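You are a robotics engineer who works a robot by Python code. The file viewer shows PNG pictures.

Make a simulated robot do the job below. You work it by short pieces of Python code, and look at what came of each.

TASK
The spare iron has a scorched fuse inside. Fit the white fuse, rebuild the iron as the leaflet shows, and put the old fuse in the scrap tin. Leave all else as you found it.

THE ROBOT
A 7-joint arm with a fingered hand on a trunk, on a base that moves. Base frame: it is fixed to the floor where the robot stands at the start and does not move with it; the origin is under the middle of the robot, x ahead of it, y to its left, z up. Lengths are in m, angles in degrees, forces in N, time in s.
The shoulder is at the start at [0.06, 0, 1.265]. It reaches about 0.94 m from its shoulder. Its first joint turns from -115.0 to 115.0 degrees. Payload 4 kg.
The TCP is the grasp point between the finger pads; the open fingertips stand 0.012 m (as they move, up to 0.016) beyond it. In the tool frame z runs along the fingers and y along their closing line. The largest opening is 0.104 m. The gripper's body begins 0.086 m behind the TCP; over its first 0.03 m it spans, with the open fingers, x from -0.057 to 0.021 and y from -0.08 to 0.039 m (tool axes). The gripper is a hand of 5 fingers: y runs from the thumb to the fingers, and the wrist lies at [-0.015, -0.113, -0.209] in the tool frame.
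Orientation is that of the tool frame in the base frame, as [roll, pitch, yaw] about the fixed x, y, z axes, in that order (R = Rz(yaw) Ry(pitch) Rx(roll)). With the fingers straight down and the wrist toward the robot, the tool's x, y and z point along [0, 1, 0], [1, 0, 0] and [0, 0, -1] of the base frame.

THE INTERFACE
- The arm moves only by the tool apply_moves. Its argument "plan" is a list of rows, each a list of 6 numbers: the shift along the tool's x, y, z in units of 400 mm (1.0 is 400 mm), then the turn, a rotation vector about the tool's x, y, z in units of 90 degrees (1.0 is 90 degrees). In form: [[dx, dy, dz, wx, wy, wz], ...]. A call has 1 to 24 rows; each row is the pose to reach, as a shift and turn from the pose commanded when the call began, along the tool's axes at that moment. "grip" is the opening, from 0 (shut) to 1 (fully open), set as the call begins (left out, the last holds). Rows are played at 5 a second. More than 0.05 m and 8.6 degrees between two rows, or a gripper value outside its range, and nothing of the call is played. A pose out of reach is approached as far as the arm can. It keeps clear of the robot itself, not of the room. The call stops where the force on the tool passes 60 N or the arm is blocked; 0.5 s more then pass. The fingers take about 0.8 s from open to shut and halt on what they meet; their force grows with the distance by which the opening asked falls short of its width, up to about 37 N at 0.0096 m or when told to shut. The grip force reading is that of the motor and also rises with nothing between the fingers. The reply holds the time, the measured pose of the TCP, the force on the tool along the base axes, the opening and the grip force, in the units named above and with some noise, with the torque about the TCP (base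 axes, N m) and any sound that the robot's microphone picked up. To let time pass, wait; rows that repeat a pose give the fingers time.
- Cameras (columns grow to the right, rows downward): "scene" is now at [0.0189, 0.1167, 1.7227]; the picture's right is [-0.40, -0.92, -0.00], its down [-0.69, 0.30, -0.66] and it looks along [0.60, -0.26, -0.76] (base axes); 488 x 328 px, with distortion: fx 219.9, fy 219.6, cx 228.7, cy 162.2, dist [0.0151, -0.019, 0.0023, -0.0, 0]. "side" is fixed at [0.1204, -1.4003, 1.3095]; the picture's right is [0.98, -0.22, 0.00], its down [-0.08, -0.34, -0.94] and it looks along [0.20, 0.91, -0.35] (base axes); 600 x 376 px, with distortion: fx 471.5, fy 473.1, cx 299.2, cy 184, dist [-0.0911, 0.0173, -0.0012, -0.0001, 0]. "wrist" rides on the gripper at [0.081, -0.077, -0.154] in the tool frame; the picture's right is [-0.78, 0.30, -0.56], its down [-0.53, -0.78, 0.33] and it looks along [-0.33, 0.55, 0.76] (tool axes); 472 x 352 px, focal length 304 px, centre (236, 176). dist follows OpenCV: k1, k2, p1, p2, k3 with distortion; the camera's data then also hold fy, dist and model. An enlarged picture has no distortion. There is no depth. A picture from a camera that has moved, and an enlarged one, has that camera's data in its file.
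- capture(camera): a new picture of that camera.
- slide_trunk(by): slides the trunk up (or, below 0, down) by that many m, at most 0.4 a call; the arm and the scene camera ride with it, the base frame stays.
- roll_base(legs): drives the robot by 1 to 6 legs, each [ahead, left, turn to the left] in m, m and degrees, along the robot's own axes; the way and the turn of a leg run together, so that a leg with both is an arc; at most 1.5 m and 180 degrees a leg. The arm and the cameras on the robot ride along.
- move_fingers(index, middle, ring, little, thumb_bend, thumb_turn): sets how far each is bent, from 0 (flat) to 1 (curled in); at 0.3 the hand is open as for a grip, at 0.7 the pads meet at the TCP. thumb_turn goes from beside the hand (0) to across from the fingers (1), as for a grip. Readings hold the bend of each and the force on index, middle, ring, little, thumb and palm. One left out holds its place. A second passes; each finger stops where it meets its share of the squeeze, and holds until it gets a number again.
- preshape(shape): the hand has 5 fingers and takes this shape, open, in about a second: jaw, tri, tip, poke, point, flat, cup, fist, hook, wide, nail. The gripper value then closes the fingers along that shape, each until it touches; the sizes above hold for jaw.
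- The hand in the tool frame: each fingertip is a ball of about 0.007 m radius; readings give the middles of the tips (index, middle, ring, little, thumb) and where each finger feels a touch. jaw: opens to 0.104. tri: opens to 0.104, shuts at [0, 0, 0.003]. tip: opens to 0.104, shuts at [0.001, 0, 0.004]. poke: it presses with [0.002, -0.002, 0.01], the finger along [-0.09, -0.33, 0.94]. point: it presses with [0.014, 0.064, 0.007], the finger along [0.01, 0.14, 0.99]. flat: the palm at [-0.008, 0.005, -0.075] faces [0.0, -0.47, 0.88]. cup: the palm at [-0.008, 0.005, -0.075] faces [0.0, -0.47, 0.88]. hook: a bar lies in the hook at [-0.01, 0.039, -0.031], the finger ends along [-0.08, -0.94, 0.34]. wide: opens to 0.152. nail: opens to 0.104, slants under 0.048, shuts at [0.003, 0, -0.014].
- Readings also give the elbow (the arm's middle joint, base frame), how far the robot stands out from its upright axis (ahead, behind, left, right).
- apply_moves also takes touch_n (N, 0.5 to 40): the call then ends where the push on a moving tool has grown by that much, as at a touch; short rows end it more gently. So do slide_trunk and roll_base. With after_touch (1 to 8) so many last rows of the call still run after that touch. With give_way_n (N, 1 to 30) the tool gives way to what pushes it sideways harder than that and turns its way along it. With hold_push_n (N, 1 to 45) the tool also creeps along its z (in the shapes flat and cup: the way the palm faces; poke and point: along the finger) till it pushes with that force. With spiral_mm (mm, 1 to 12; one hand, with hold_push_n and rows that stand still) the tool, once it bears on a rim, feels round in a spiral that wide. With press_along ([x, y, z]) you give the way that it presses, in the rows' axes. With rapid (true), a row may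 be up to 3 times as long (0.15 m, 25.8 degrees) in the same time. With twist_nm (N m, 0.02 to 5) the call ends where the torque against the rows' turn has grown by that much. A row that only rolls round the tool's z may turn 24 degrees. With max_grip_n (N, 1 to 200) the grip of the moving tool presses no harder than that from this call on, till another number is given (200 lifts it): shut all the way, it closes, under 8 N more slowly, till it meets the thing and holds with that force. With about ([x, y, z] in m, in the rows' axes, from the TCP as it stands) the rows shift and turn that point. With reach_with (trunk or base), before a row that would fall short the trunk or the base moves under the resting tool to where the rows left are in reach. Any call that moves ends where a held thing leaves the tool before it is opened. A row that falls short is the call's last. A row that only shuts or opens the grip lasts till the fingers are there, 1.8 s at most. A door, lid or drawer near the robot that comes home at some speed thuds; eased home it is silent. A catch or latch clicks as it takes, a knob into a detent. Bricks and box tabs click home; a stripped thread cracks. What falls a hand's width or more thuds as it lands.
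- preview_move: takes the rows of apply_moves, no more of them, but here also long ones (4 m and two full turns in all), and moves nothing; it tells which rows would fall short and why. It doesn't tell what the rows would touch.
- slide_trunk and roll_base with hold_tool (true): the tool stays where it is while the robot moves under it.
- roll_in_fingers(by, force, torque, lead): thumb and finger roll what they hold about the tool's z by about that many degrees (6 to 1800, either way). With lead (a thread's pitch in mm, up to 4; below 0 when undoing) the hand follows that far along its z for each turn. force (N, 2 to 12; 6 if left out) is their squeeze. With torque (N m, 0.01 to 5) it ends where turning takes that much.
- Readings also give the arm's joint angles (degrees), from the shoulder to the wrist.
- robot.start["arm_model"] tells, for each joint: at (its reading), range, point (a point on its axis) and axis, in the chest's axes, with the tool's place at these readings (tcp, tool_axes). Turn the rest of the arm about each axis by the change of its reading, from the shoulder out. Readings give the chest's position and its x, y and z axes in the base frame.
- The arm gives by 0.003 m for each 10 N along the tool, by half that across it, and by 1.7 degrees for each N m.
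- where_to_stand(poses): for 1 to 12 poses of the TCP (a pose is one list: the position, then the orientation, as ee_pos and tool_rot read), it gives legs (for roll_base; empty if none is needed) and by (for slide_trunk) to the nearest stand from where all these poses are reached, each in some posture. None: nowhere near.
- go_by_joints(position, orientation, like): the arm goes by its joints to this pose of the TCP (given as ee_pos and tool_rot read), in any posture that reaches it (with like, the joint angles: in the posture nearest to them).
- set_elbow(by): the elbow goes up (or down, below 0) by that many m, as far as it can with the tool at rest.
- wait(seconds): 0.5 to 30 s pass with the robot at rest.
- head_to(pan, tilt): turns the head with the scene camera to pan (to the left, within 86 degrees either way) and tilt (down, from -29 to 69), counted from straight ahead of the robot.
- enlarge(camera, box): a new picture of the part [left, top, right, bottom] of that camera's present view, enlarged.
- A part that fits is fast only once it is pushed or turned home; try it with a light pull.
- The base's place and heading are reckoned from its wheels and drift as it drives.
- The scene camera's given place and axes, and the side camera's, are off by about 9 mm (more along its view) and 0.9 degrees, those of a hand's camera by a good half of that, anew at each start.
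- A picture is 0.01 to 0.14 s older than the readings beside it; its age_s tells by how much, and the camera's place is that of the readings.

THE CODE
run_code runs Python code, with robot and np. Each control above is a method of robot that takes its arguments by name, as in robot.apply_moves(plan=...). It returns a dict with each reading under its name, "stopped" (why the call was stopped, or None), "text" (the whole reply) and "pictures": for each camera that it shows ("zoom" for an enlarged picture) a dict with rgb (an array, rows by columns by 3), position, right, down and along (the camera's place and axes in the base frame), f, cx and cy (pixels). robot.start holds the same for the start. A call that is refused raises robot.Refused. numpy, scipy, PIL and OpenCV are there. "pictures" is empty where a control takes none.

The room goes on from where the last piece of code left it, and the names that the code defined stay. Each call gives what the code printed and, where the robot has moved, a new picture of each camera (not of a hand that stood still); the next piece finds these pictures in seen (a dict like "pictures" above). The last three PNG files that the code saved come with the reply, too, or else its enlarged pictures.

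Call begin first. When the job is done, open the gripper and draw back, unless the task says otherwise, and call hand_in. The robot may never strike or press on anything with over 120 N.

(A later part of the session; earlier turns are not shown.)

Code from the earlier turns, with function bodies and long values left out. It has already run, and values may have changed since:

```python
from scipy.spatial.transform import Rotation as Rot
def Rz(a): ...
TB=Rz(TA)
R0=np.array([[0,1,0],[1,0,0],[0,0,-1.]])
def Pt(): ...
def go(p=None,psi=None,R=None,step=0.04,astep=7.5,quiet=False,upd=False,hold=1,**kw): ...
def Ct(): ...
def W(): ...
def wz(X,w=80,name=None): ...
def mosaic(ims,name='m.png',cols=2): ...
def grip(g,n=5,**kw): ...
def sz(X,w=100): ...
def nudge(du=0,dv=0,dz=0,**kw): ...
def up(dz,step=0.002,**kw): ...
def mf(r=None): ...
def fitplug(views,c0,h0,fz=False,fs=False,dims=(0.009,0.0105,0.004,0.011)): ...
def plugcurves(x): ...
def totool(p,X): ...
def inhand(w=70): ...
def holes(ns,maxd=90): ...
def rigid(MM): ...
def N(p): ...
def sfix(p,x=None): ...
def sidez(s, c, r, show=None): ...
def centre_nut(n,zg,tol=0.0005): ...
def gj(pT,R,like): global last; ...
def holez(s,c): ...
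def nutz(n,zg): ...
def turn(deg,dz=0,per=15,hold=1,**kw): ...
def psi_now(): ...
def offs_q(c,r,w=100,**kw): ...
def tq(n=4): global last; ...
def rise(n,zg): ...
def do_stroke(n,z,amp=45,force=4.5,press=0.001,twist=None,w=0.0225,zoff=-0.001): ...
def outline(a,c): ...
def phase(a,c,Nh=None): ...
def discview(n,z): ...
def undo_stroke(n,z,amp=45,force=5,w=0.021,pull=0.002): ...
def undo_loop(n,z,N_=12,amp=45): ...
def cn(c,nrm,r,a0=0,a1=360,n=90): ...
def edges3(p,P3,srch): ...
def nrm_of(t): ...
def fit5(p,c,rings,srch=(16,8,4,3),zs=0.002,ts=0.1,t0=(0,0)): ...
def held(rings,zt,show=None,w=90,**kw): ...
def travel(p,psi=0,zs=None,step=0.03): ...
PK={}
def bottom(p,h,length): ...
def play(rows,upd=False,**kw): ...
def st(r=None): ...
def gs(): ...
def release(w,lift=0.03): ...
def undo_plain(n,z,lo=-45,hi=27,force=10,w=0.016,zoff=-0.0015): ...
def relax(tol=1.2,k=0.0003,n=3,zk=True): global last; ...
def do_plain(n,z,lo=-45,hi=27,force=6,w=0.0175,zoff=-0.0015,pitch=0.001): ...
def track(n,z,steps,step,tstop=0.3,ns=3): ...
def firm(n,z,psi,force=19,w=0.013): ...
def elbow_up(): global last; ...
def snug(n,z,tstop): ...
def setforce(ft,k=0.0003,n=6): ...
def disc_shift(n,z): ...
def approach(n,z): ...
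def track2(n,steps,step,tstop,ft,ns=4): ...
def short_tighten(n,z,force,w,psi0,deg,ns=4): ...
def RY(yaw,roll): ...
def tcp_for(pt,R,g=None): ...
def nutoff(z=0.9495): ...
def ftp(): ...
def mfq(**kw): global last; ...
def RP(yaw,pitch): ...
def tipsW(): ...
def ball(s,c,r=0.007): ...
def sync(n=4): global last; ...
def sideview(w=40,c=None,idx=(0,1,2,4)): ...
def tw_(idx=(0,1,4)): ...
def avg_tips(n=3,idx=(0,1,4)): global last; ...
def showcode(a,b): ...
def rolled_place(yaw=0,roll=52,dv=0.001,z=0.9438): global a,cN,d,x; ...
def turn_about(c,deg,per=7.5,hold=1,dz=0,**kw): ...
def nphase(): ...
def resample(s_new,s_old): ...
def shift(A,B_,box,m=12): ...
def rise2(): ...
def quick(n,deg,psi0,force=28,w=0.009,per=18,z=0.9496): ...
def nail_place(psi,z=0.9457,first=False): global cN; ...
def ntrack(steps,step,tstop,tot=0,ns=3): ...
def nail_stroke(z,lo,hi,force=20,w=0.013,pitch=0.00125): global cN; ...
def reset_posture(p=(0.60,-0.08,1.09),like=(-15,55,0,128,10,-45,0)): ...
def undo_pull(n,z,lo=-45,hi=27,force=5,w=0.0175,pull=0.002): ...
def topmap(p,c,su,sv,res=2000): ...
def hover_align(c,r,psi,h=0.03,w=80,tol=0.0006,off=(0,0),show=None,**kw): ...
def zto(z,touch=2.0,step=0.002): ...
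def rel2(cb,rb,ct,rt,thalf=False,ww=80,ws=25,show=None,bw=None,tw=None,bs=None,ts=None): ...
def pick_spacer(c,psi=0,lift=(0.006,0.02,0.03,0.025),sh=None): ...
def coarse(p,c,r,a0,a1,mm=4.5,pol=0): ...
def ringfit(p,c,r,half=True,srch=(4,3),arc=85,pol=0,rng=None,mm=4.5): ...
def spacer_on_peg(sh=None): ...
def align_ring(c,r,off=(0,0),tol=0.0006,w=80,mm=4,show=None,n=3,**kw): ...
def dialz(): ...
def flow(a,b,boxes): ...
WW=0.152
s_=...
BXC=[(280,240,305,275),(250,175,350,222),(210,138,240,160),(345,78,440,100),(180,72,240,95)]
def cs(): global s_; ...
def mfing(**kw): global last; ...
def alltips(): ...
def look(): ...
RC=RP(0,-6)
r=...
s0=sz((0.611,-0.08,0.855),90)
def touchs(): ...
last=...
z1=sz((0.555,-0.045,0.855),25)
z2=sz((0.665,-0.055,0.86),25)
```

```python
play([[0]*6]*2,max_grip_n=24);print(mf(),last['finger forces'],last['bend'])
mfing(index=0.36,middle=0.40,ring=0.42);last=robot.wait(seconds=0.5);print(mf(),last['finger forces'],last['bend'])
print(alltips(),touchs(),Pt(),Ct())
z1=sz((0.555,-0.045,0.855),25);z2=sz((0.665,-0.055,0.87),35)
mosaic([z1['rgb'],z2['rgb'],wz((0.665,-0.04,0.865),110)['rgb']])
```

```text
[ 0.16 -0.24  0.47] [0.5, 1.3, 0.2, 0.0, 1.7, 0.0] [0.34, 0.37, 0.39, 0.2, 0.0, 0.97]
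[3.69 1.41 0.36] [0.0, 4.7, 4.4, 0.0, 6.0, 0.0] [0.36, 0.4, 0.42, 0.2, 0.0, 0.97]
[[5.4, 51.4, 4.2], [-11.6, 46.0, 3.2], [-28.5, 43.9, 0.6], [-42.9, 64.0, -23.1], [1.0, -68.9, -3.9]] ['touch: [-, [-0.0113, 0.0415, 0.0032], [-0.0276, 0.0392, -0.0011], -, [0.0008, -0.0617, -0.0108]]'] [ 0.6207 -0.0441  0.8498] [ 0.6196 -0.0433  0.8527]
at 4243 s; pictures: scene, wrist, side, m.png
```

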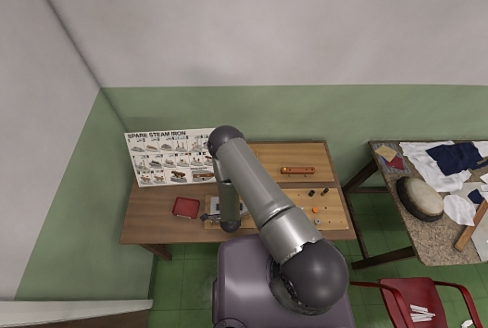

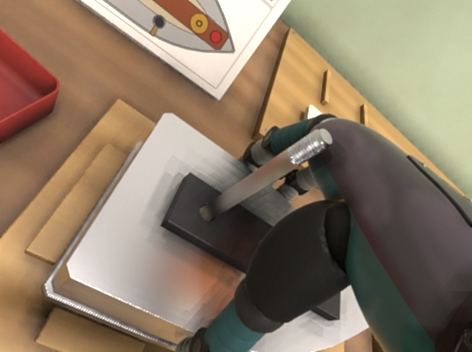

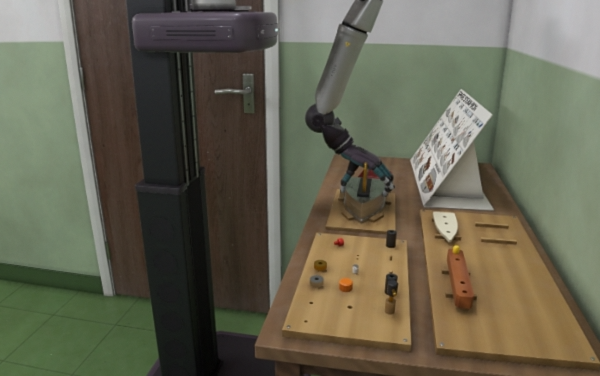

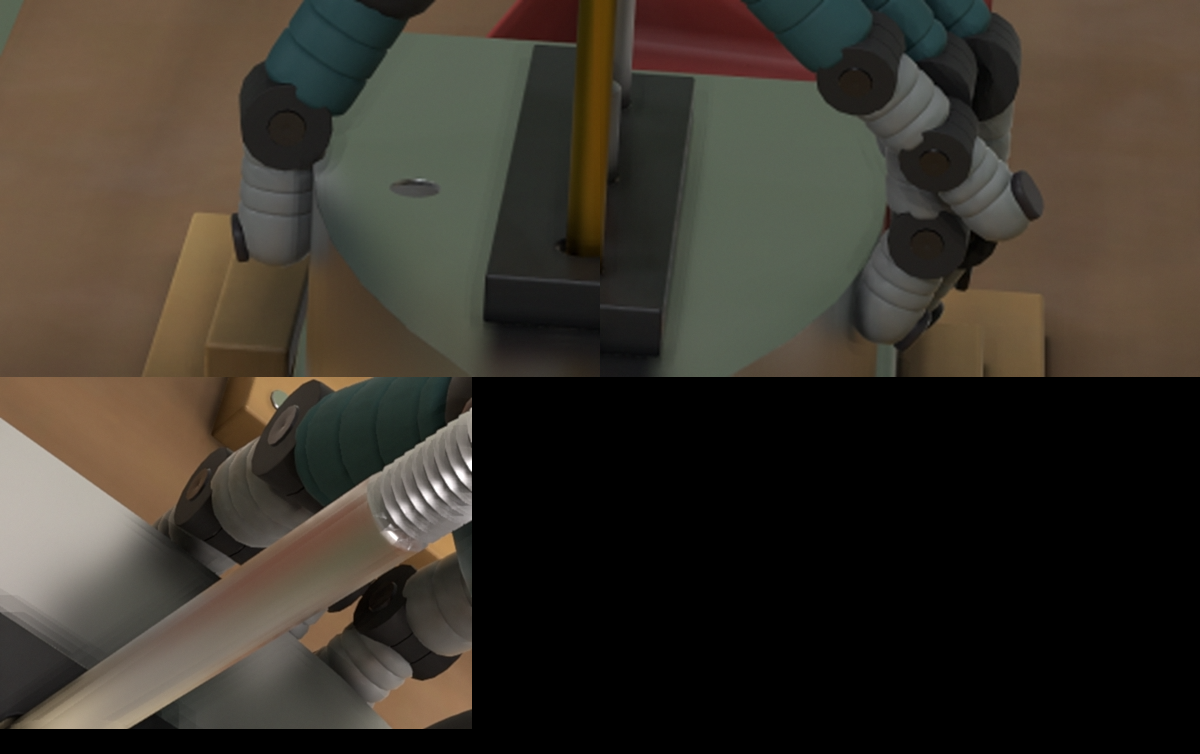

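```python
nudge(0.0012,0.0002,0,hold=3);print(mf(),last['finger forces'])
mfing(index=0.395);last=robot.wait(seconds=0.5);print(mf(),last['finger forces'],last['bend'])
for k in range(5):
    f=mf()
    if np.linalg.norm(f[:2])<0.6: break
    nudge(np.clip(f[0]*0.0004,-0.001,0.001),np.clip(f[1]*0.0004,-0.001,0.001),0,hold=3);print('  trim',mf(),last['finger forces'])
print(alltips(),touchs(),Pt(),Ct(),tq())
z1=sz((0.555,-0.045,0.855),25);z2=sz((0.665,-0.055,0.87),35)
s0=sz((0.611,-0.08,0.855),90)
mosaic([z1['rgb'],z2['rgb'],wz((0.665,-0.04,0.865),110)['rgb'],s0['rgb']])
```

```text
[ 1.05 -0.4  -0.08] [0.1, 3.5, 3.0, 0.0, 5.5, 0.1]
[ 1.03 -0.48  0.06] [2.0, 1.9, 1.4, 0.0, 5.0, 0.0] [0.38, 0.39, 0.41, 0.2, 0.0, 0.97]
  trim [ 0.02 -1.69 -0.05] [3.0, 3.2, 2.3, 0.0, 7.8, 0.0]
  trim [-0.48 -0.06  0.75] [0.7, 2.7, 2.6, 0.0, 6.2, 0.0]
[[6.1, 49.7, 3.7], [-10.8, 47.1, 3.8], [-28.0, 43.7, 1.2], [-42.9, 64.0, -23.1], [1.2, -68.9, -4.2]] ['touch: [[0.0074, 0.0431, -0.002], [-0.0112, 0.0401, 0.003], [-0.0274, 0.0387, 0.0012], -, [0.0013, -0.0617, -0.0124]]'] [ 0.6206 -0.0428  0.8494] [ 0.6213 -0.044   0.8527] [ 0.02  -0.021  0.05 ]
at 4249 s; pictures: scene, wrist, side, m.png
```

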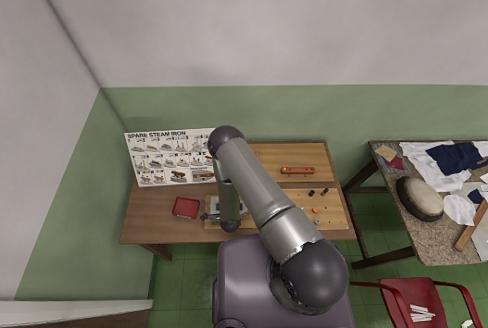

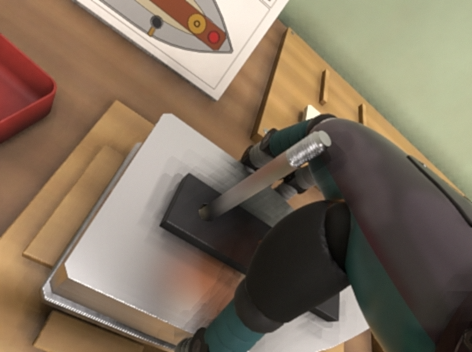

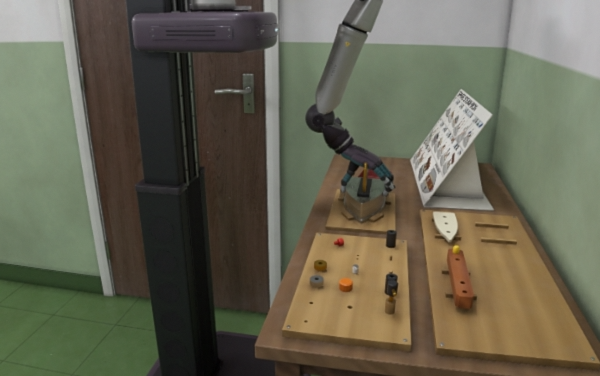

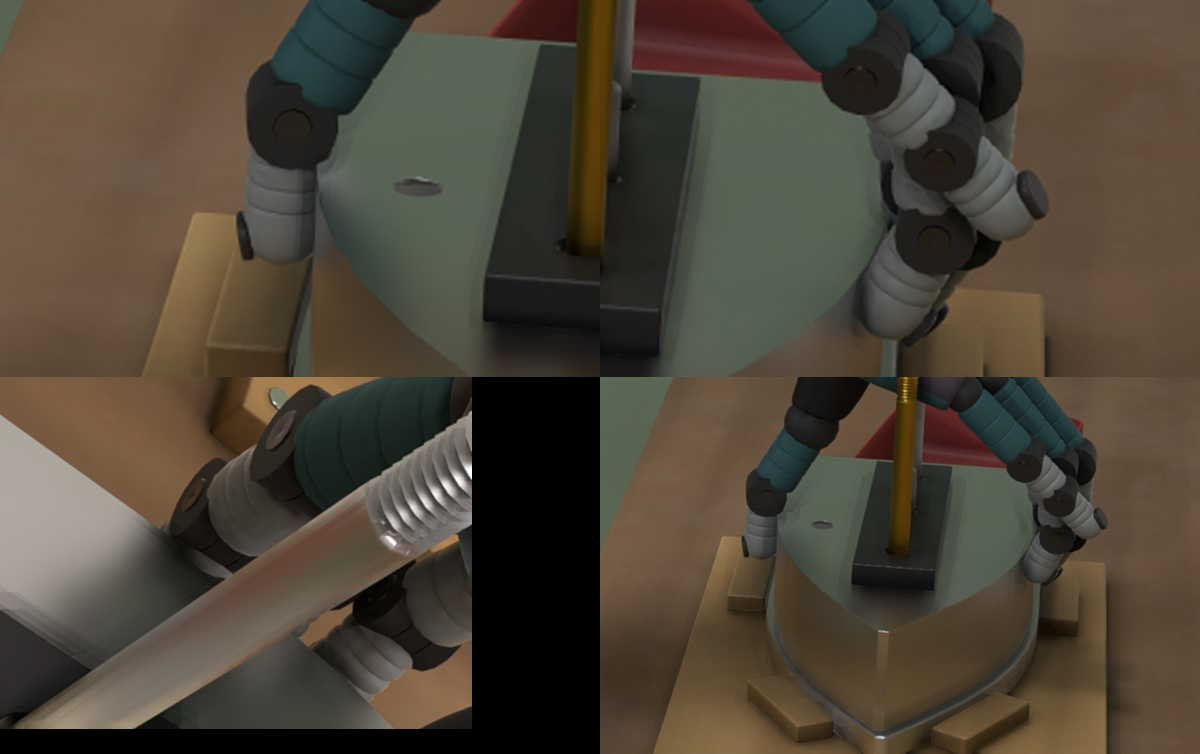

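```python
mfing(index=0.42,middle=0.415);last=robot.wait(seconds=0.5);print(mf(),last['finger forces'],last['bend'],tq())
for k in range(4):
    f=mf()
    if np.linalg.norm(f[:2])<0.6: break
    nudge(np.clip(f[0]*0.0003,-0.001,0.001),np.clip(f[1]*0.0003,-0.001,0.001),0,hold=3);print('  trim',mf(),last['finger forces'])
s0=sz((0.611,-0.08,0.855),90);w0=W();P0=Pt().copy()
r=up(0.006,step=0.001);print(Pt()-P0,mf(),last['finger forces'],cs())
last=robot.wait(seconds=4);print(mf(),last['finger forces'],cs(),tq(),touchs())
mosaic([s0['rgb'],s_['rgb'],w0['rgb'],W()['rgb']])
```

```text
[1.8  0.83 0.65] [5.2, 2.6, 0.9, 0.0, 8.1, 0.1] [0.4, 0.4, 0.42, 0.2, 0.0, 0.97] [0.015 0.017 0.03 ]
  trim [ 1.77 -0.43  0.1 ] [7.5, 4.5, 1.5, 0.0, 11.7, 0.0]
  trim [ 1.41 -0.05 -0.15] [7.5, 4.3, 1.5, 0.1, 11.9, 0.0]
  trim [-0.24 -0.37  0.15] [7.5, 4.0, 1.3, 0.0, 13.1, 0.0]
[0.001  0.0009 0.0066] [-0.44 -0.59 -3.04] [7.3, 4.0, 1.4, 0.0, 13.6, 0.0] [(2.2, -9.14), (2.19, -10.94), (2.76, -13.25), (3.05, -14.84)]
[-2.51  0.31 -2.44] [8.8, 3.4, 0.0, 0.0, 14.6, 0.0] [(3.27, -1.03), (3.21, -4.79), (3.4, -10.89), (3.14, -12.91)] [ 0.029 -0.069  0.062] ['touch: [[0.006, 0.0405, 0.0019], [-0.0105, 0.0397, 0.0023], -, -, [0.0008, -0.0635, -0.0147]]']
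at 4263 s; pictures: scene, wrist, side, m.png
```

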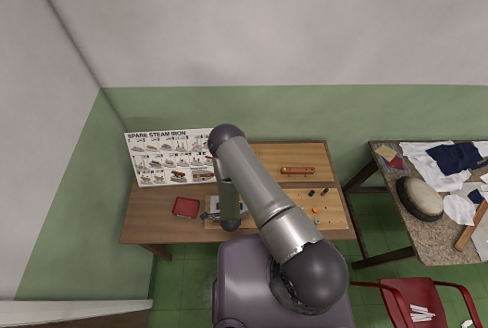

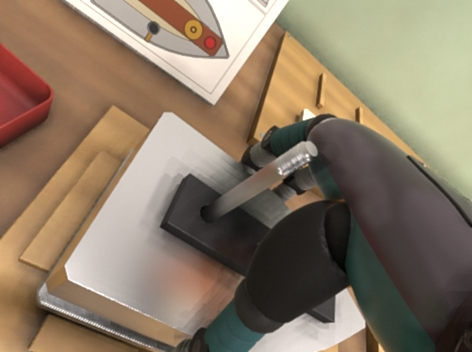

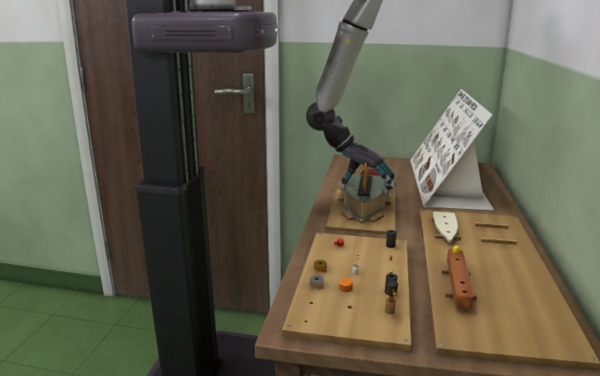

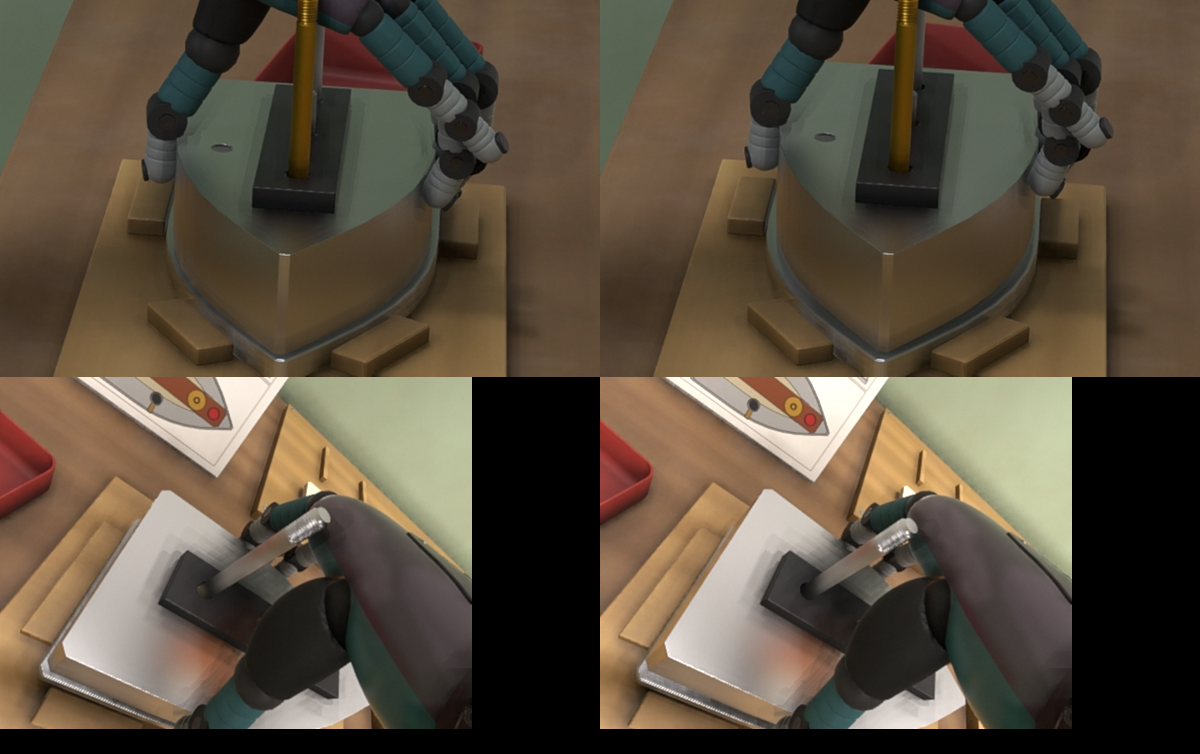

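```python
nudge(-0.0008,0,-0.0055,step=0.001,hold=3);print(mf(),last['finger forces'],cs())
nudge(-0.002,0,0,hold=1)
mfing(index=0.29,middle=0.29,ring=0.29)
nudge(-0.004,0,0,step=0.001,hold=3);print(mf(),last['finger forces'],cs(),Pt())
for k in range(8):
    nudge(0,-0.0012,0,hold=3);print(Pt(),mf(),last['finger forces'])
    if abs(mf()[1])>0.9 or last['finger forces'][5]>0.5: break
print(touchs())
mosaic([sz((0.611,-0.08,0.93),70)['rgb'],W()['rgb']])
```

```text
[ 0.29 -0.9  -2.4 ] [9.1, 3.5, 0.1, 0.0, 12.6, 0.0] [(0.3, -0.07), (0.47, -0.22), (0.93, -0.96), (0.63, -2.44)]
[ 0.26 -0.2   0.13] [0.0, 0.0, 0.0, 0.0, 0.0, 0.1] [(1.39, 0.05), (1.01, 0.05), (0.46, 0.16), (-15.03, -4.01)] [ 0.6153 -0.0435  0.8525]
[ 0.614  -0.0441  0.8507] [-0.03  0.31 -0.2 ] [0.1, 0.1, 0.1, 0.0, 0.1, 0.1]
[ 0.6154 -0.0458  0.8514] [ 0.1   1.11 -0.27] [0.0, 0.0, 0.1, 0.0, 0.0, 1.5]
[]
at 4271 s; pictures: scene, wrist, side, m.png
```

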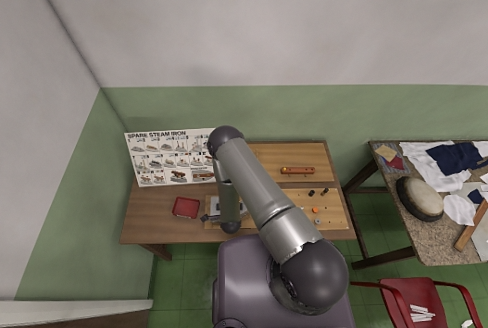

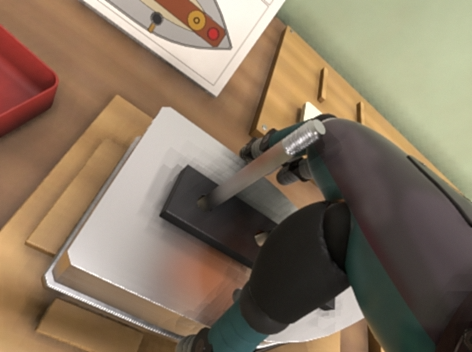

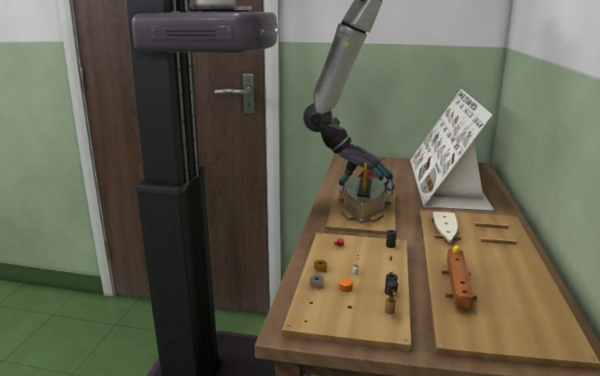

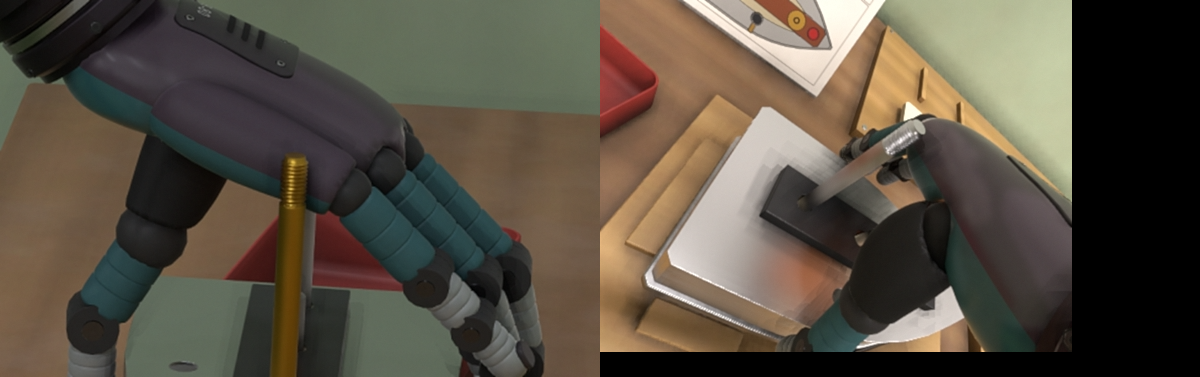

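```python
nudge(0,0.003,0,hold=2);sync()
def RPR(pitch,roll,yaw=0): return TB@Rz(np.radians(yaw))@Rot.from_rotvec([roll,0,0],degrees=True).as_matrix()@Rot.from_rotvec([0,pitch,0],degrees=True).as_matrix()@R0
RC=RPR(-5.5,-6)
print(Pt())
r=go((0.6135,-0.0518,0.852),R=RC,step=0.001,astep=0.7,touch_n=2,hold=2)
r=go((0.6135,-0.0518,0.8478),R=RC,step=0.001,touch_n=2,hold=2)
print(mf(),last['finger forces'],[t.round(4) for t in tipsW()])
z1=sz((0.555,-0.055,0.855),25);z2=sz((0.665,-0.065,0.87),35)
mosaic([z1['rgb'],z2['rgb'],sz((0.611,-0.08,0.93),70)['rgb'],W()['rgb']])
```

```text
[ 0.6154 -0.0435  0.8518]
t 4275.9  | P [ 0.6131 -0.0501  0.852 ] rv [-5.9 -5.7  0.6] F [ 0.7  0.4 -0.8] w 0.1146 ff [0.0, 0.0, 0.0, 0.0, 0.1, 0.0] []
t 4278.2 stopped in row 7: the force on the | P [ 0.6131 -0.0506  0.8474] rv [-5.9 -5.7  0.6] F [-0.1 -0.5  0.7] w 0.1155 ff [0.1, 0.0, 0.0, 0.0, 0.0, 0.0] []
[0.54 0.08 1.14] [0.1, 0.0, 0.0, 0.0, 0.0, 0.0] [array([ 0.6759, -0.0429,  0.8514]), array([ 0.6767, -0.0612,  0.8509]), array([ 0.6752, -0.0768,  0.8565]), array([ 0.6747, -0.0899,  0.881 ]), array([ 0.5452, -0.051 ,  0.8447])]
at 4278 s; pictures: scene, wrist, side, m.png
```

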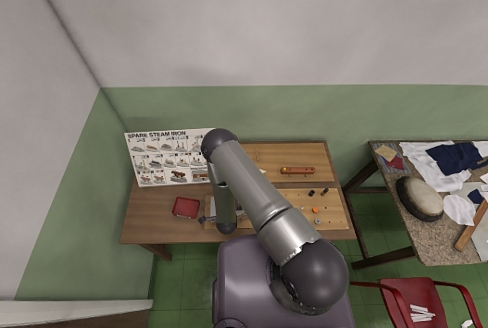

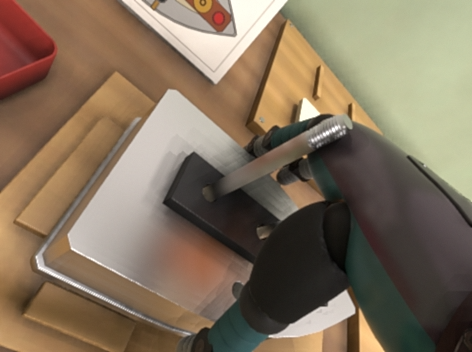

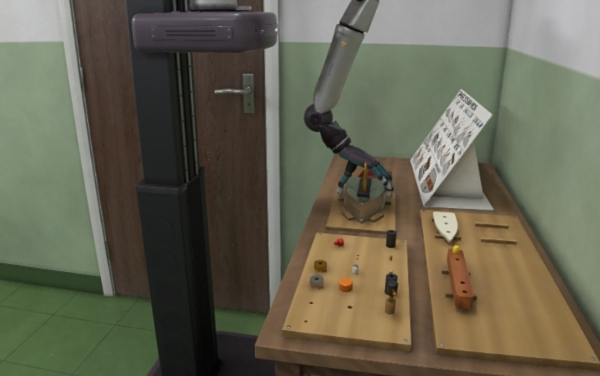

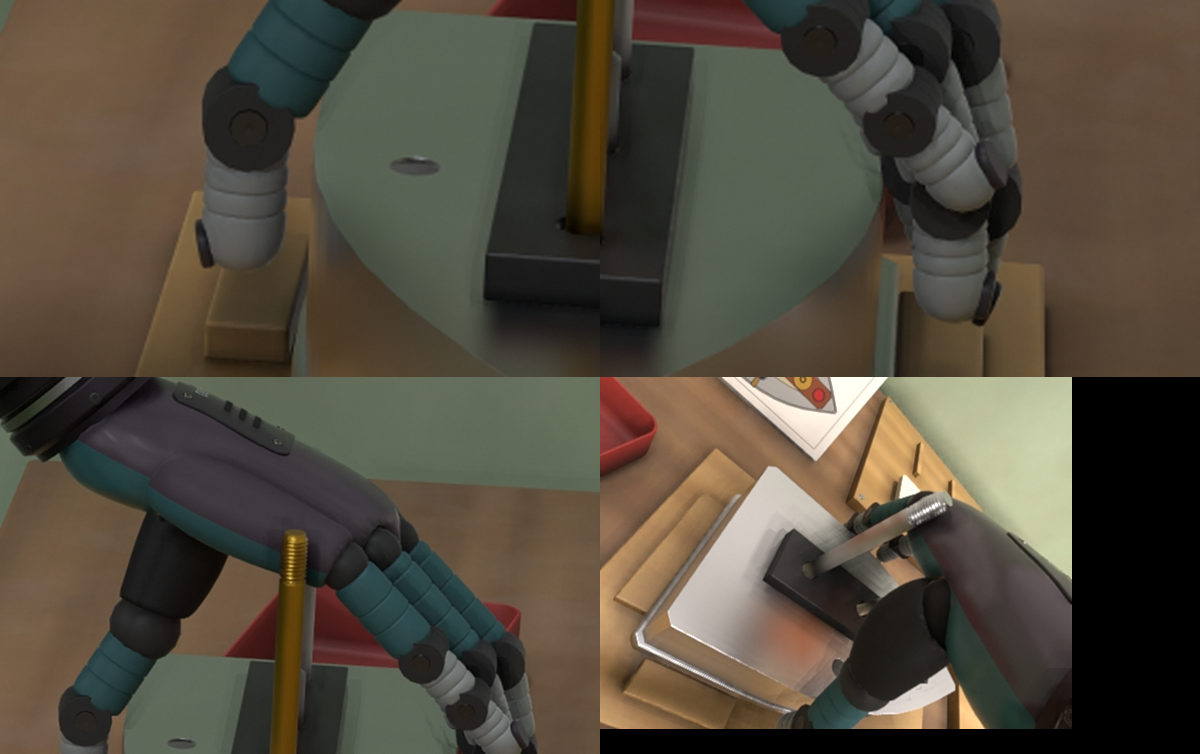

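```python
def trim(n=5,k=0.0003,tol=0.6,quiet=False):
    for i in range(n):
        f=mf()
        if f is None: play([[0]*6]*3);f=mf()
        if np.linalg.norm(f[:2])<tol: break
        nudge(np.clip(f[0]*k,-0.001,0.001),np.clip(f[1]*k,-0.001,0.001),0,hold=3)
    if not quiet: print('  trim',mf(),last['finger forces'],last['bend'][:3])
sync(3)
go((0.6180,-0.0515,0.8488),R=RC,step=0.001,hold=3);print(mf(),last['finger forces'])
for k in range(5):
    if last['finger forces'][4]>0.5: break
    nudge(0.0008,0,0,hold=3);print(mf(),last['finger forces'])
nudge(0.001,0,0,hold=1)
mfing(index=0.36,middle=0.385,ring=0.41);last=robot.wait(seconds=0.5);print(mf(),last['finger forces'],last['bend'])
trim()
print(alltips(),touchs(),Pt())
```

```text
t 4281.9  | P [ 0.6174 -0.0512  0.85  ] rv [-5.9 -5.6  0.6] F [-0.2  0.4  0.6] w 0.1152 ff [0.1, 0.0, 0.1, 0.0, 0.2, 0.0] []
[-0.26  0.18 -0.04] [0.1, 0.0, 0.1, 0.0, 0.2, 0.0]
[-0.6  -0.22 -0.05] [0.0, 0.0, 0.0, 0.0, 1.0, 0.0]
[-0.16  0.12  0.21] [1.3, 0.1, 0.2, 0.0, 1.3, 0.0] [0.36, 0.38, 0.41, 0.2, 0.0, 1.0]
  trim [-0.16  0.12  0.21] [1.3, 0.1, 0.2, 0.0, 1.3, 0.0] [0.36, 0.38, 0.41]
[[6.3, 51.3, 4.0], [-11.2, 48.9, 4.3], [-27.3, 44.7, -0.6], [-42.9, 64.0, -23.1], [0.2, -67.8, -4.1]] ['touch: [[0.0066, 0.0443, -0.0082], -, -, -, [0.0009, -0.0603, -0.011]]'] [ 0.62   -0.0511  0.8497]
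at 4285 s; pictures: scene, wrist, side
```

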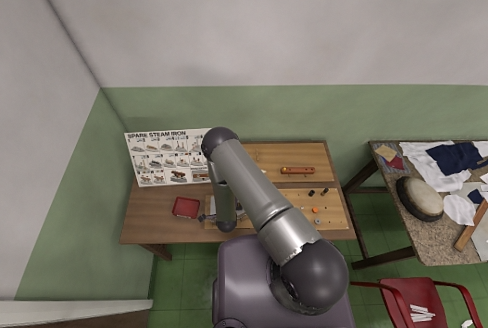

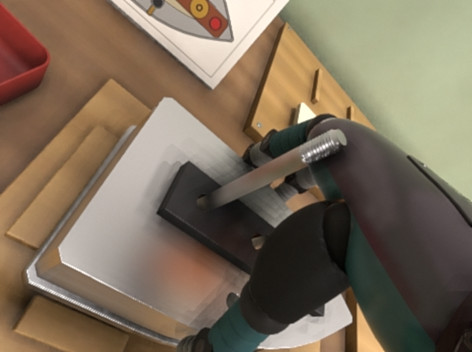

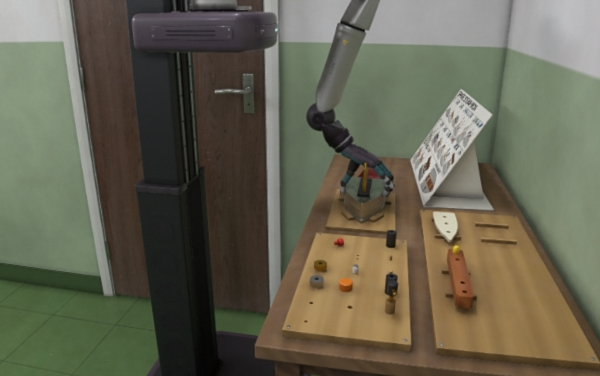

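```python
nudge(0.001,0,0,hold=1)
mfing(index=0.395,middle=0.412,ring=0.447);last=robot.wait(seconds=0.5);print(mf(),last['finger forces'],last['bend'])
trim()
print(alltips(),touchs(),Pt())
s0=sz((0.611,-0.08,0.855),90);w0=W();P0=Pt().copy();PK['cover_home2']=P0
r=up(0.007,step=0.0015);print(Pt()-P0,mf(),last['finger forces'],cs()[:3])
last=robot.wait(seconds=4);print(mf(),last['finger forces'],cs()[:3],touchs())
mosaic([s0['rgb'],s_['rgb'],w0['rgb'],W()['rgb']])
```

```text
[ 1.84 -0.38  0.4 ] [1.7, 1.9, 1.5, 0.0, 4.9, 0.0] [0.38, 0.4, 0.43, 0.2, 0.0, 1.0]
  trim [-0.28 -0.26  1.  ] [4.2, 2.1, 2.3, 0.1, 8.6, 0.1] [0.39, 0.41, 0.44]
[[4.4, 46.1, 5.0], [-10.0, 45.2, 2.6], [-27.9, 42.1, -0.4], [-42.9, 64.0, -23.1], [1.8, -68.9, -3.4]] ['touch: [[0.0058, 0.0419, -0.0025], [-0.0103, 0.0409, 0.003], [-0.0264, 0.037, 0.0002], -, [0.0018, -0.0611, -0.014]]'] [ 0.6214 -0.052   0.8499]
[0.0002 0.0018 0.0057] [ 0.72 -1.77 -3.57] [4.3, 2.2, 2.9, 0.0, 8.4, 0.1] [(-0.21, -0.23), (-0.01, -4.86), (1.2, -12.01)]
[ 0.78 -2.7  -3.52] [4.4, 2.3, 3.0, 0.0, 8.5, 0.0] [(-0.15, -0.29), (-0.02, -4.87), (0.77, -11.82)] ['touch: [[0.0058, 0.0423, -0.0026], [-0.0103, 0.0398, 0.0025], [-0.0268, 0.0364, 0.0004], -, [0.0017, -0.0622, -0.0148]]']
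at 4294 s; pictures: scene, wrist, side, m.png
```

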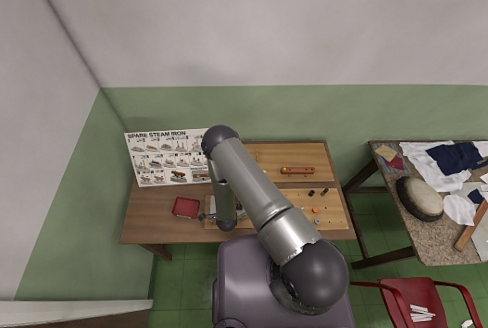

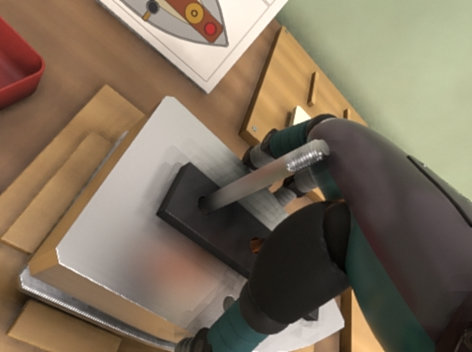

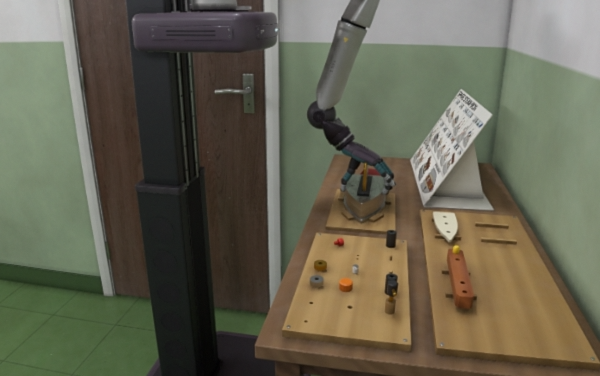

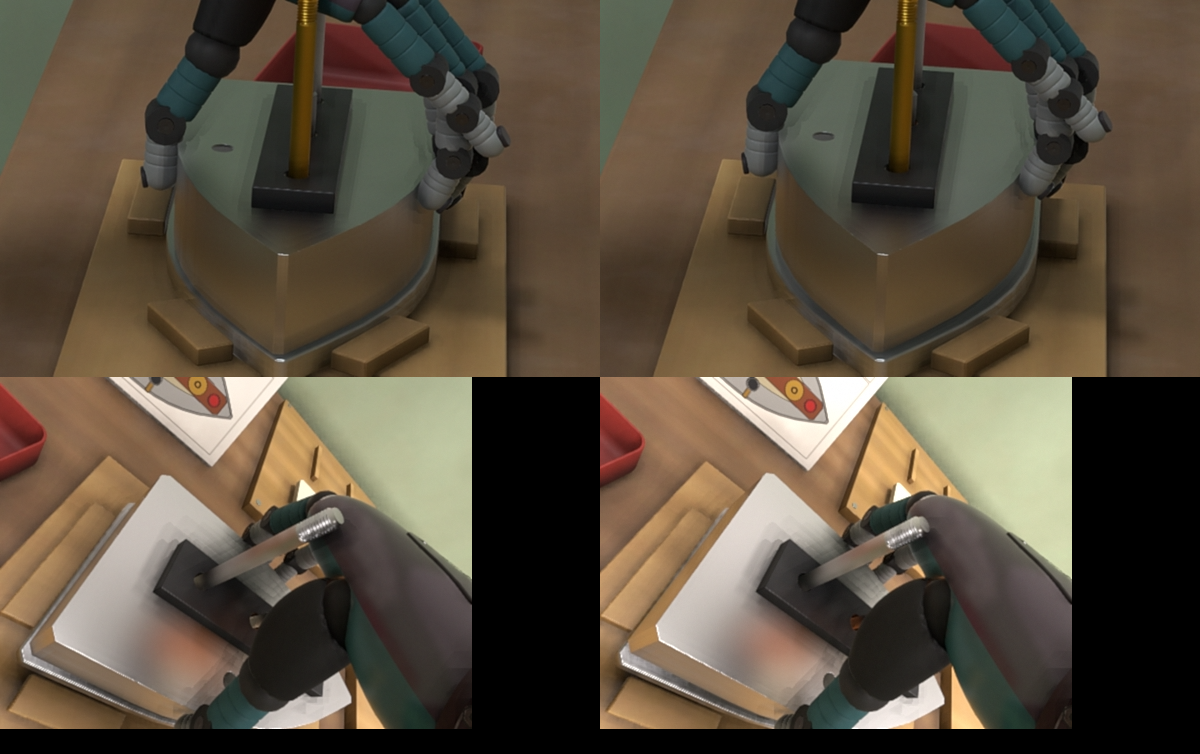

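```python
def cs3():
    global s_
    s_=sz((0.611,-0.08,0.855),90);return [tuple(float(x) for x in shift(s0['rgb'],s_['rgb'],b,m=45)[:2]) for b in (BXC[0],(250,183,290,215),BXC[2])]
trim(k=0.0004);print(cs3(),Pt()-P0)
r=up(0.006,step=0.0015);print(Pt()-P0,mf(),last['finger forces'],cs3())
trim(k=0.0004);print(cs3(),Pt()-P0)
last=robot.wait(seconds=3);print(mf(),last['finger forces'],cs3(),touchs())
mosaic([s0['rgb'],s_['rgb'],w0['rgb'],W()['rgb']])
```

```text
trim [ 0.14  0.22 -2.97] [4.1, 2.2, 2.3, 0.0, 8.7, 0.0] [0.39, 0.41, 0.44]
[(-0.33, -7.73), (0.21, -9.8), (0.88, -12.76)] [0.0006 0.0012 0.0067]
[-0.0008  0.0011  0.0124] [ 0.19 -0.55 -2.7 ] [4.0, 2.3, 2.6, 0.1, 8.3, 0.0] [(0.52, -23.22), (0.95, -25.23), (1.76, -28.03)]
  trim [ 0.19 -0.55 -2.7 ] [4.0, 2.3, 2.6, 0.1, 8.3, 0.0] [0.39, 0.41, 0.44]
[(0.5, -23.21), (0.95, -25.24), (1.74, -28.04)] [-0.0008  0.0011  0.0124]
[ 0.25  0.29 -3.05] [3.8, 2.3, 2.6, 0.0, 8.7, 0.1] [(0.16, -23.83), (0.97, -25.62), (1.71, -27.97)] ['touch: [[0.0064, 0.0423, -0.0037], [-0.0097, 0.0394, 0.0027], [-0.0267, 0.0359, -0.0001], -, [0.0022, -0.0617, -0.0138]]']
at 4302 s; pictures: scene, wrist, side, m.png
```

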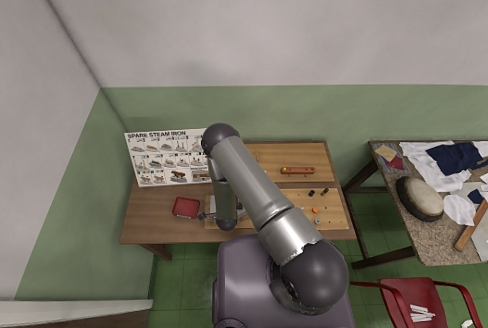

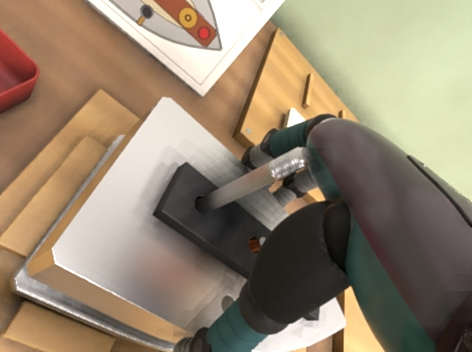

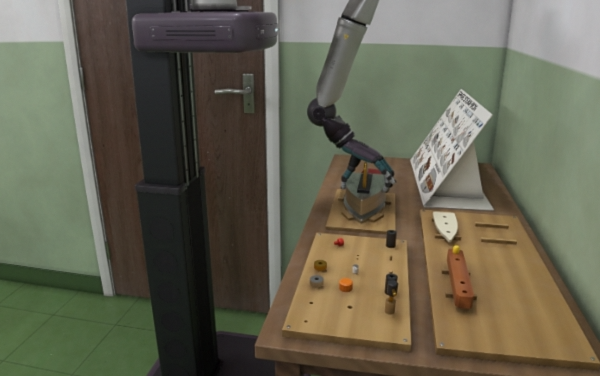

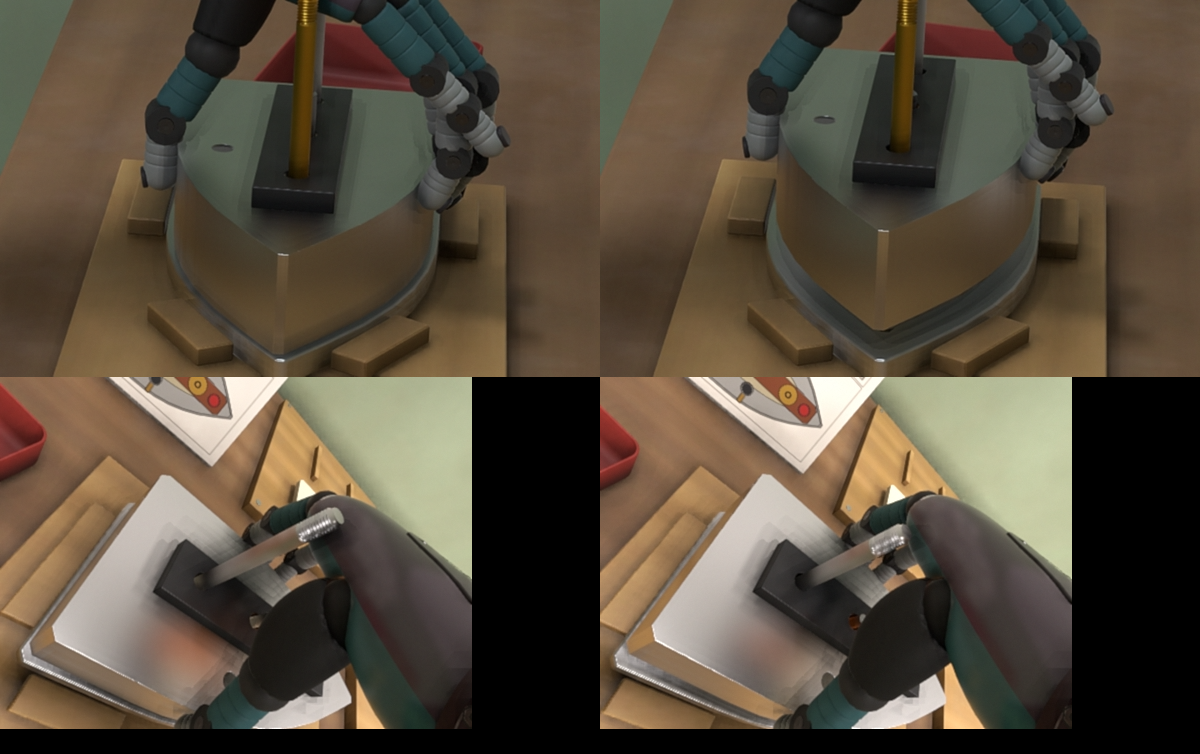

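```python
ims=[]
for dz in (0.012,0.015,0.02,0.02):
    r=up(dz,step=0.002,touch_n=3);print((Pt()-P0).round(4),mf(),last['finger forces'])
    if r['stopped']: st();break
    trim(n=2,k=0.0004,tol=0.9,quiet=True)
    ims.append(sz((0.611,-0.08,0.88),110)['rgb'])
print(touchs())
mosaic(ims)
```

```text
STOP stopped in row 8: the held thing left the tool; the commanded pose is now the measured one
[-0.0012  0.0008  0.0253] [ 0.33 -0.35 -0.27] [0.0, 0.0, 0.0, 0.0, 0.0, 0.0]
t 4303.7 stopped in row 8: the held thing l | P [ 0.6202 -0.0512  0.8752] rv [-5.9 -5.5  0.1] F [-0.1  0.7 -0.1] w 0.101 ff [0.0, 0.0, 0.0, 0.0, 0.0, 0.0] []
[]
Traceback (most recent call last):
  File "code248", line 8, in <module>
    mosaic(ims)
    ~~~~~~^^^^^
  File "code29", line 40, in mosaic
    h=max(i.shape[0] for i in ims);w=max(i.shape[1] for i in ims);rows=(len(ims)+cols-1)//cols
ValueError: max() iterable argument is empty
at 4304 s; pictures: scene, wrist, side
```

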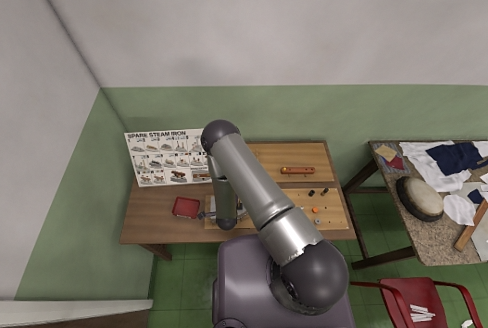

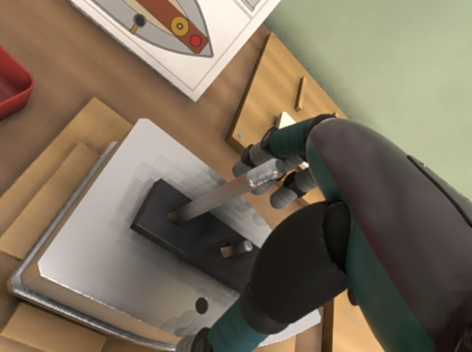

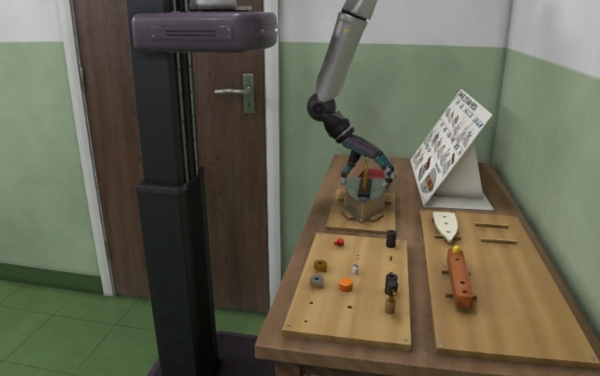

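```python
print(last['text'])
s_=sz((0.611,-0.08,0.855),90)
print(cs3())
mosaic([s0['rgb'],s_['rgb']])
```

```text
t: 4303.7
ee_pos: [0.5509, -0.2895, 0.8752]
tool_rot: [174.5, 5.9, 66.8]
contact_force: [0.2, 0.7, -0.1]
mean force: [0.17, -0.45, -0.27]
wrist_torque: [0.0, -0.01, 0.02]
grip_width: 0.101
grasp_force: 0.0
shape: fingers
bend: [0.39, 0.41, 0.45, 0.2, 0.0, 1.0]
finger forces: [0.0, 0.0, 0.0, 0.0, 0.0, 0.0]
fingertips: [[0.006, 0.0469, 0.0045], [-0.0108, 0.0433, 0.0034], [-0.0276, 0.041, -0.0002], [-0.0429, 0.064, -0.0231], [0.0018, -0.0676, -0.0045]]
joint angles: [-28.7, 90.8, 7.2, 106.0, 33.2, -60.9, -4.2]
elbow: [0.5321, -0.2657, 1.4038]
joints allow a turn about the tool's z of: [310.0, -330.0]
trunk travel left (down, up): [-0.991, -0.001]
robot x, y, heading: [0.1317, -0.2745, -22.9]
stands out: [0.464, 0.276, 0.276, 0.276]
chest position: [0.1332, -0.2744, 1.41]
chest axes: [[0.919, -0.3943, -0.0014], [0.3942, 0.919, -0.0015], [0.0019, 0.0008, 1.0]]
head pan, tilt: [-0.1, 58.0]
stopped in row 8: the held thing left the tool; the commanded pose is now the measured one
[(5.62, 0.8), (3.91, 0.55), (2.0, 0.71)]
at 4304 s; pictures: m.png
```

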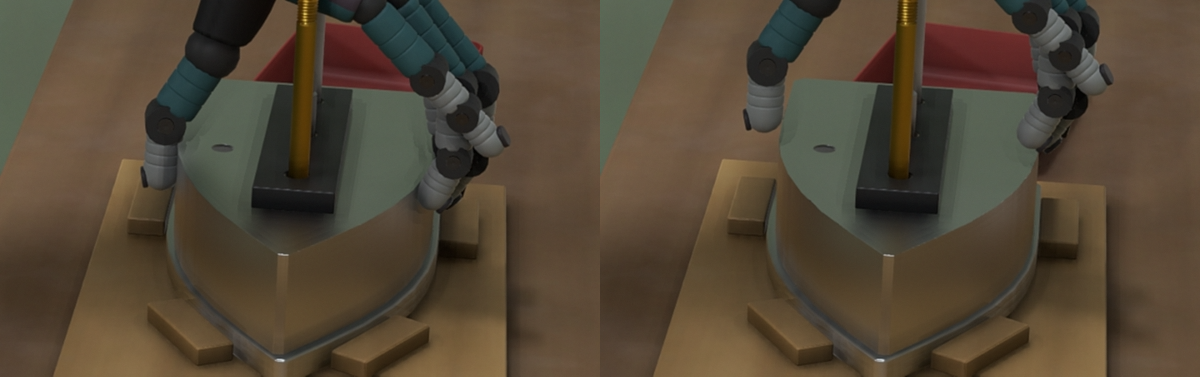

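```python
def cover_grab(c,zc,R,yaw=0):
    """c: (u,v) of TCP for thumb touch; zc TCP z"""
    e=np.array([np.cos(np.radians(yaw)),np.sin(np.radians(yaw))])
    go((*(np.array(c)-0.0045*e),zc+0.018),R=R,step=0.004,hold=2,quiet=True,touch_n=2.5)
    r=go((*(np.array(c)-0.004*e),zc),R=R,step=0.0015,hold=2,touch_n=2.5)
    go((*(np.array(c)-0.001*e),zc),R=R,step=0.001,hold=3,quiet=True)
    for k in range(6):
        if last['finger forces'][4]>0.5: break
        nudge(0.0008,0,0,hold=3)
    print('thumb',mf(),last['finger forces'],Pt())
    nudge(0.001,0,0,hold=1,max_grip_n=10)
    mfing(index=0.47,middle=0.48,ring=0.52);play([[0]*6]*4);trim()
    for g in (17,24):
        nudge(0.0008,0,0,hold=1,max_grip_n=g);mfing(index=0.47,middle=0.48,ring=0.52);play([[0]*6]*4);trim()
    print(alltips(),touchs(),Pt())
mfing(index=0.28,middle=0.28,ring=0.28)
sync(3)
cover_grab((0.6185,-0.0515),0.849,RC)
z1=sz((0.555,-0.055,0.855),25);z2=sz((0.665,-0.065,0.87),35)
mosaic([z1['rgb'],z2['rgb']])
```

```text
t 4312.6  | P [ 0.6154 -0.0516  0.8478] rv [-5.9 -5.5  0.1] F [-0.3  0.3  0.2] w 0.1137 ff [0.0, 0.0, 0.1, 0.1, 0.0, 0.0] []
thumb [-0.91  0.11 -0.01] [0.0, 0.0, 0.0, 0.0, 1.2, 0.0] [ 0.62   -0.0505  0.8477]
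  trim [ 1.74 -0.36  2.3 ] [5.2, 2.9, 3.3, 0.1, 8.3, 0.1] [0.38, 0.41, 0.44]
  trim [-0.26  0.23  0.31] [2.9, 5.3, 3.4, 0.0, 11.6, 0.0] [0.39, 0.42, 0.44]
  trim [ 0.49 -0.17 -0.25] [5.5, 6.6, 5.3, 0.0, 16.8, 0.0] [0.41, 0.42, 0.45]
[[6.6, 45.4, 3.4], [-10.7, 43.1, 4.3], [-27.8, 39.2, 1.7], [-42.9, 64.0, -23.1], [2.3, -70.7, -3.8]] ['touch: [[0.0066, 0.0407, 0.0025], [-0.0106, 0.039, 0.004], [-0.0275, 0.0342, 0.0014], -, [0.003, -0.0628, -0.0173]]'] [ 0.6225 -0.052   0.846 ]
at 4334 s; pictures: scene, wrist, side, m.png
```

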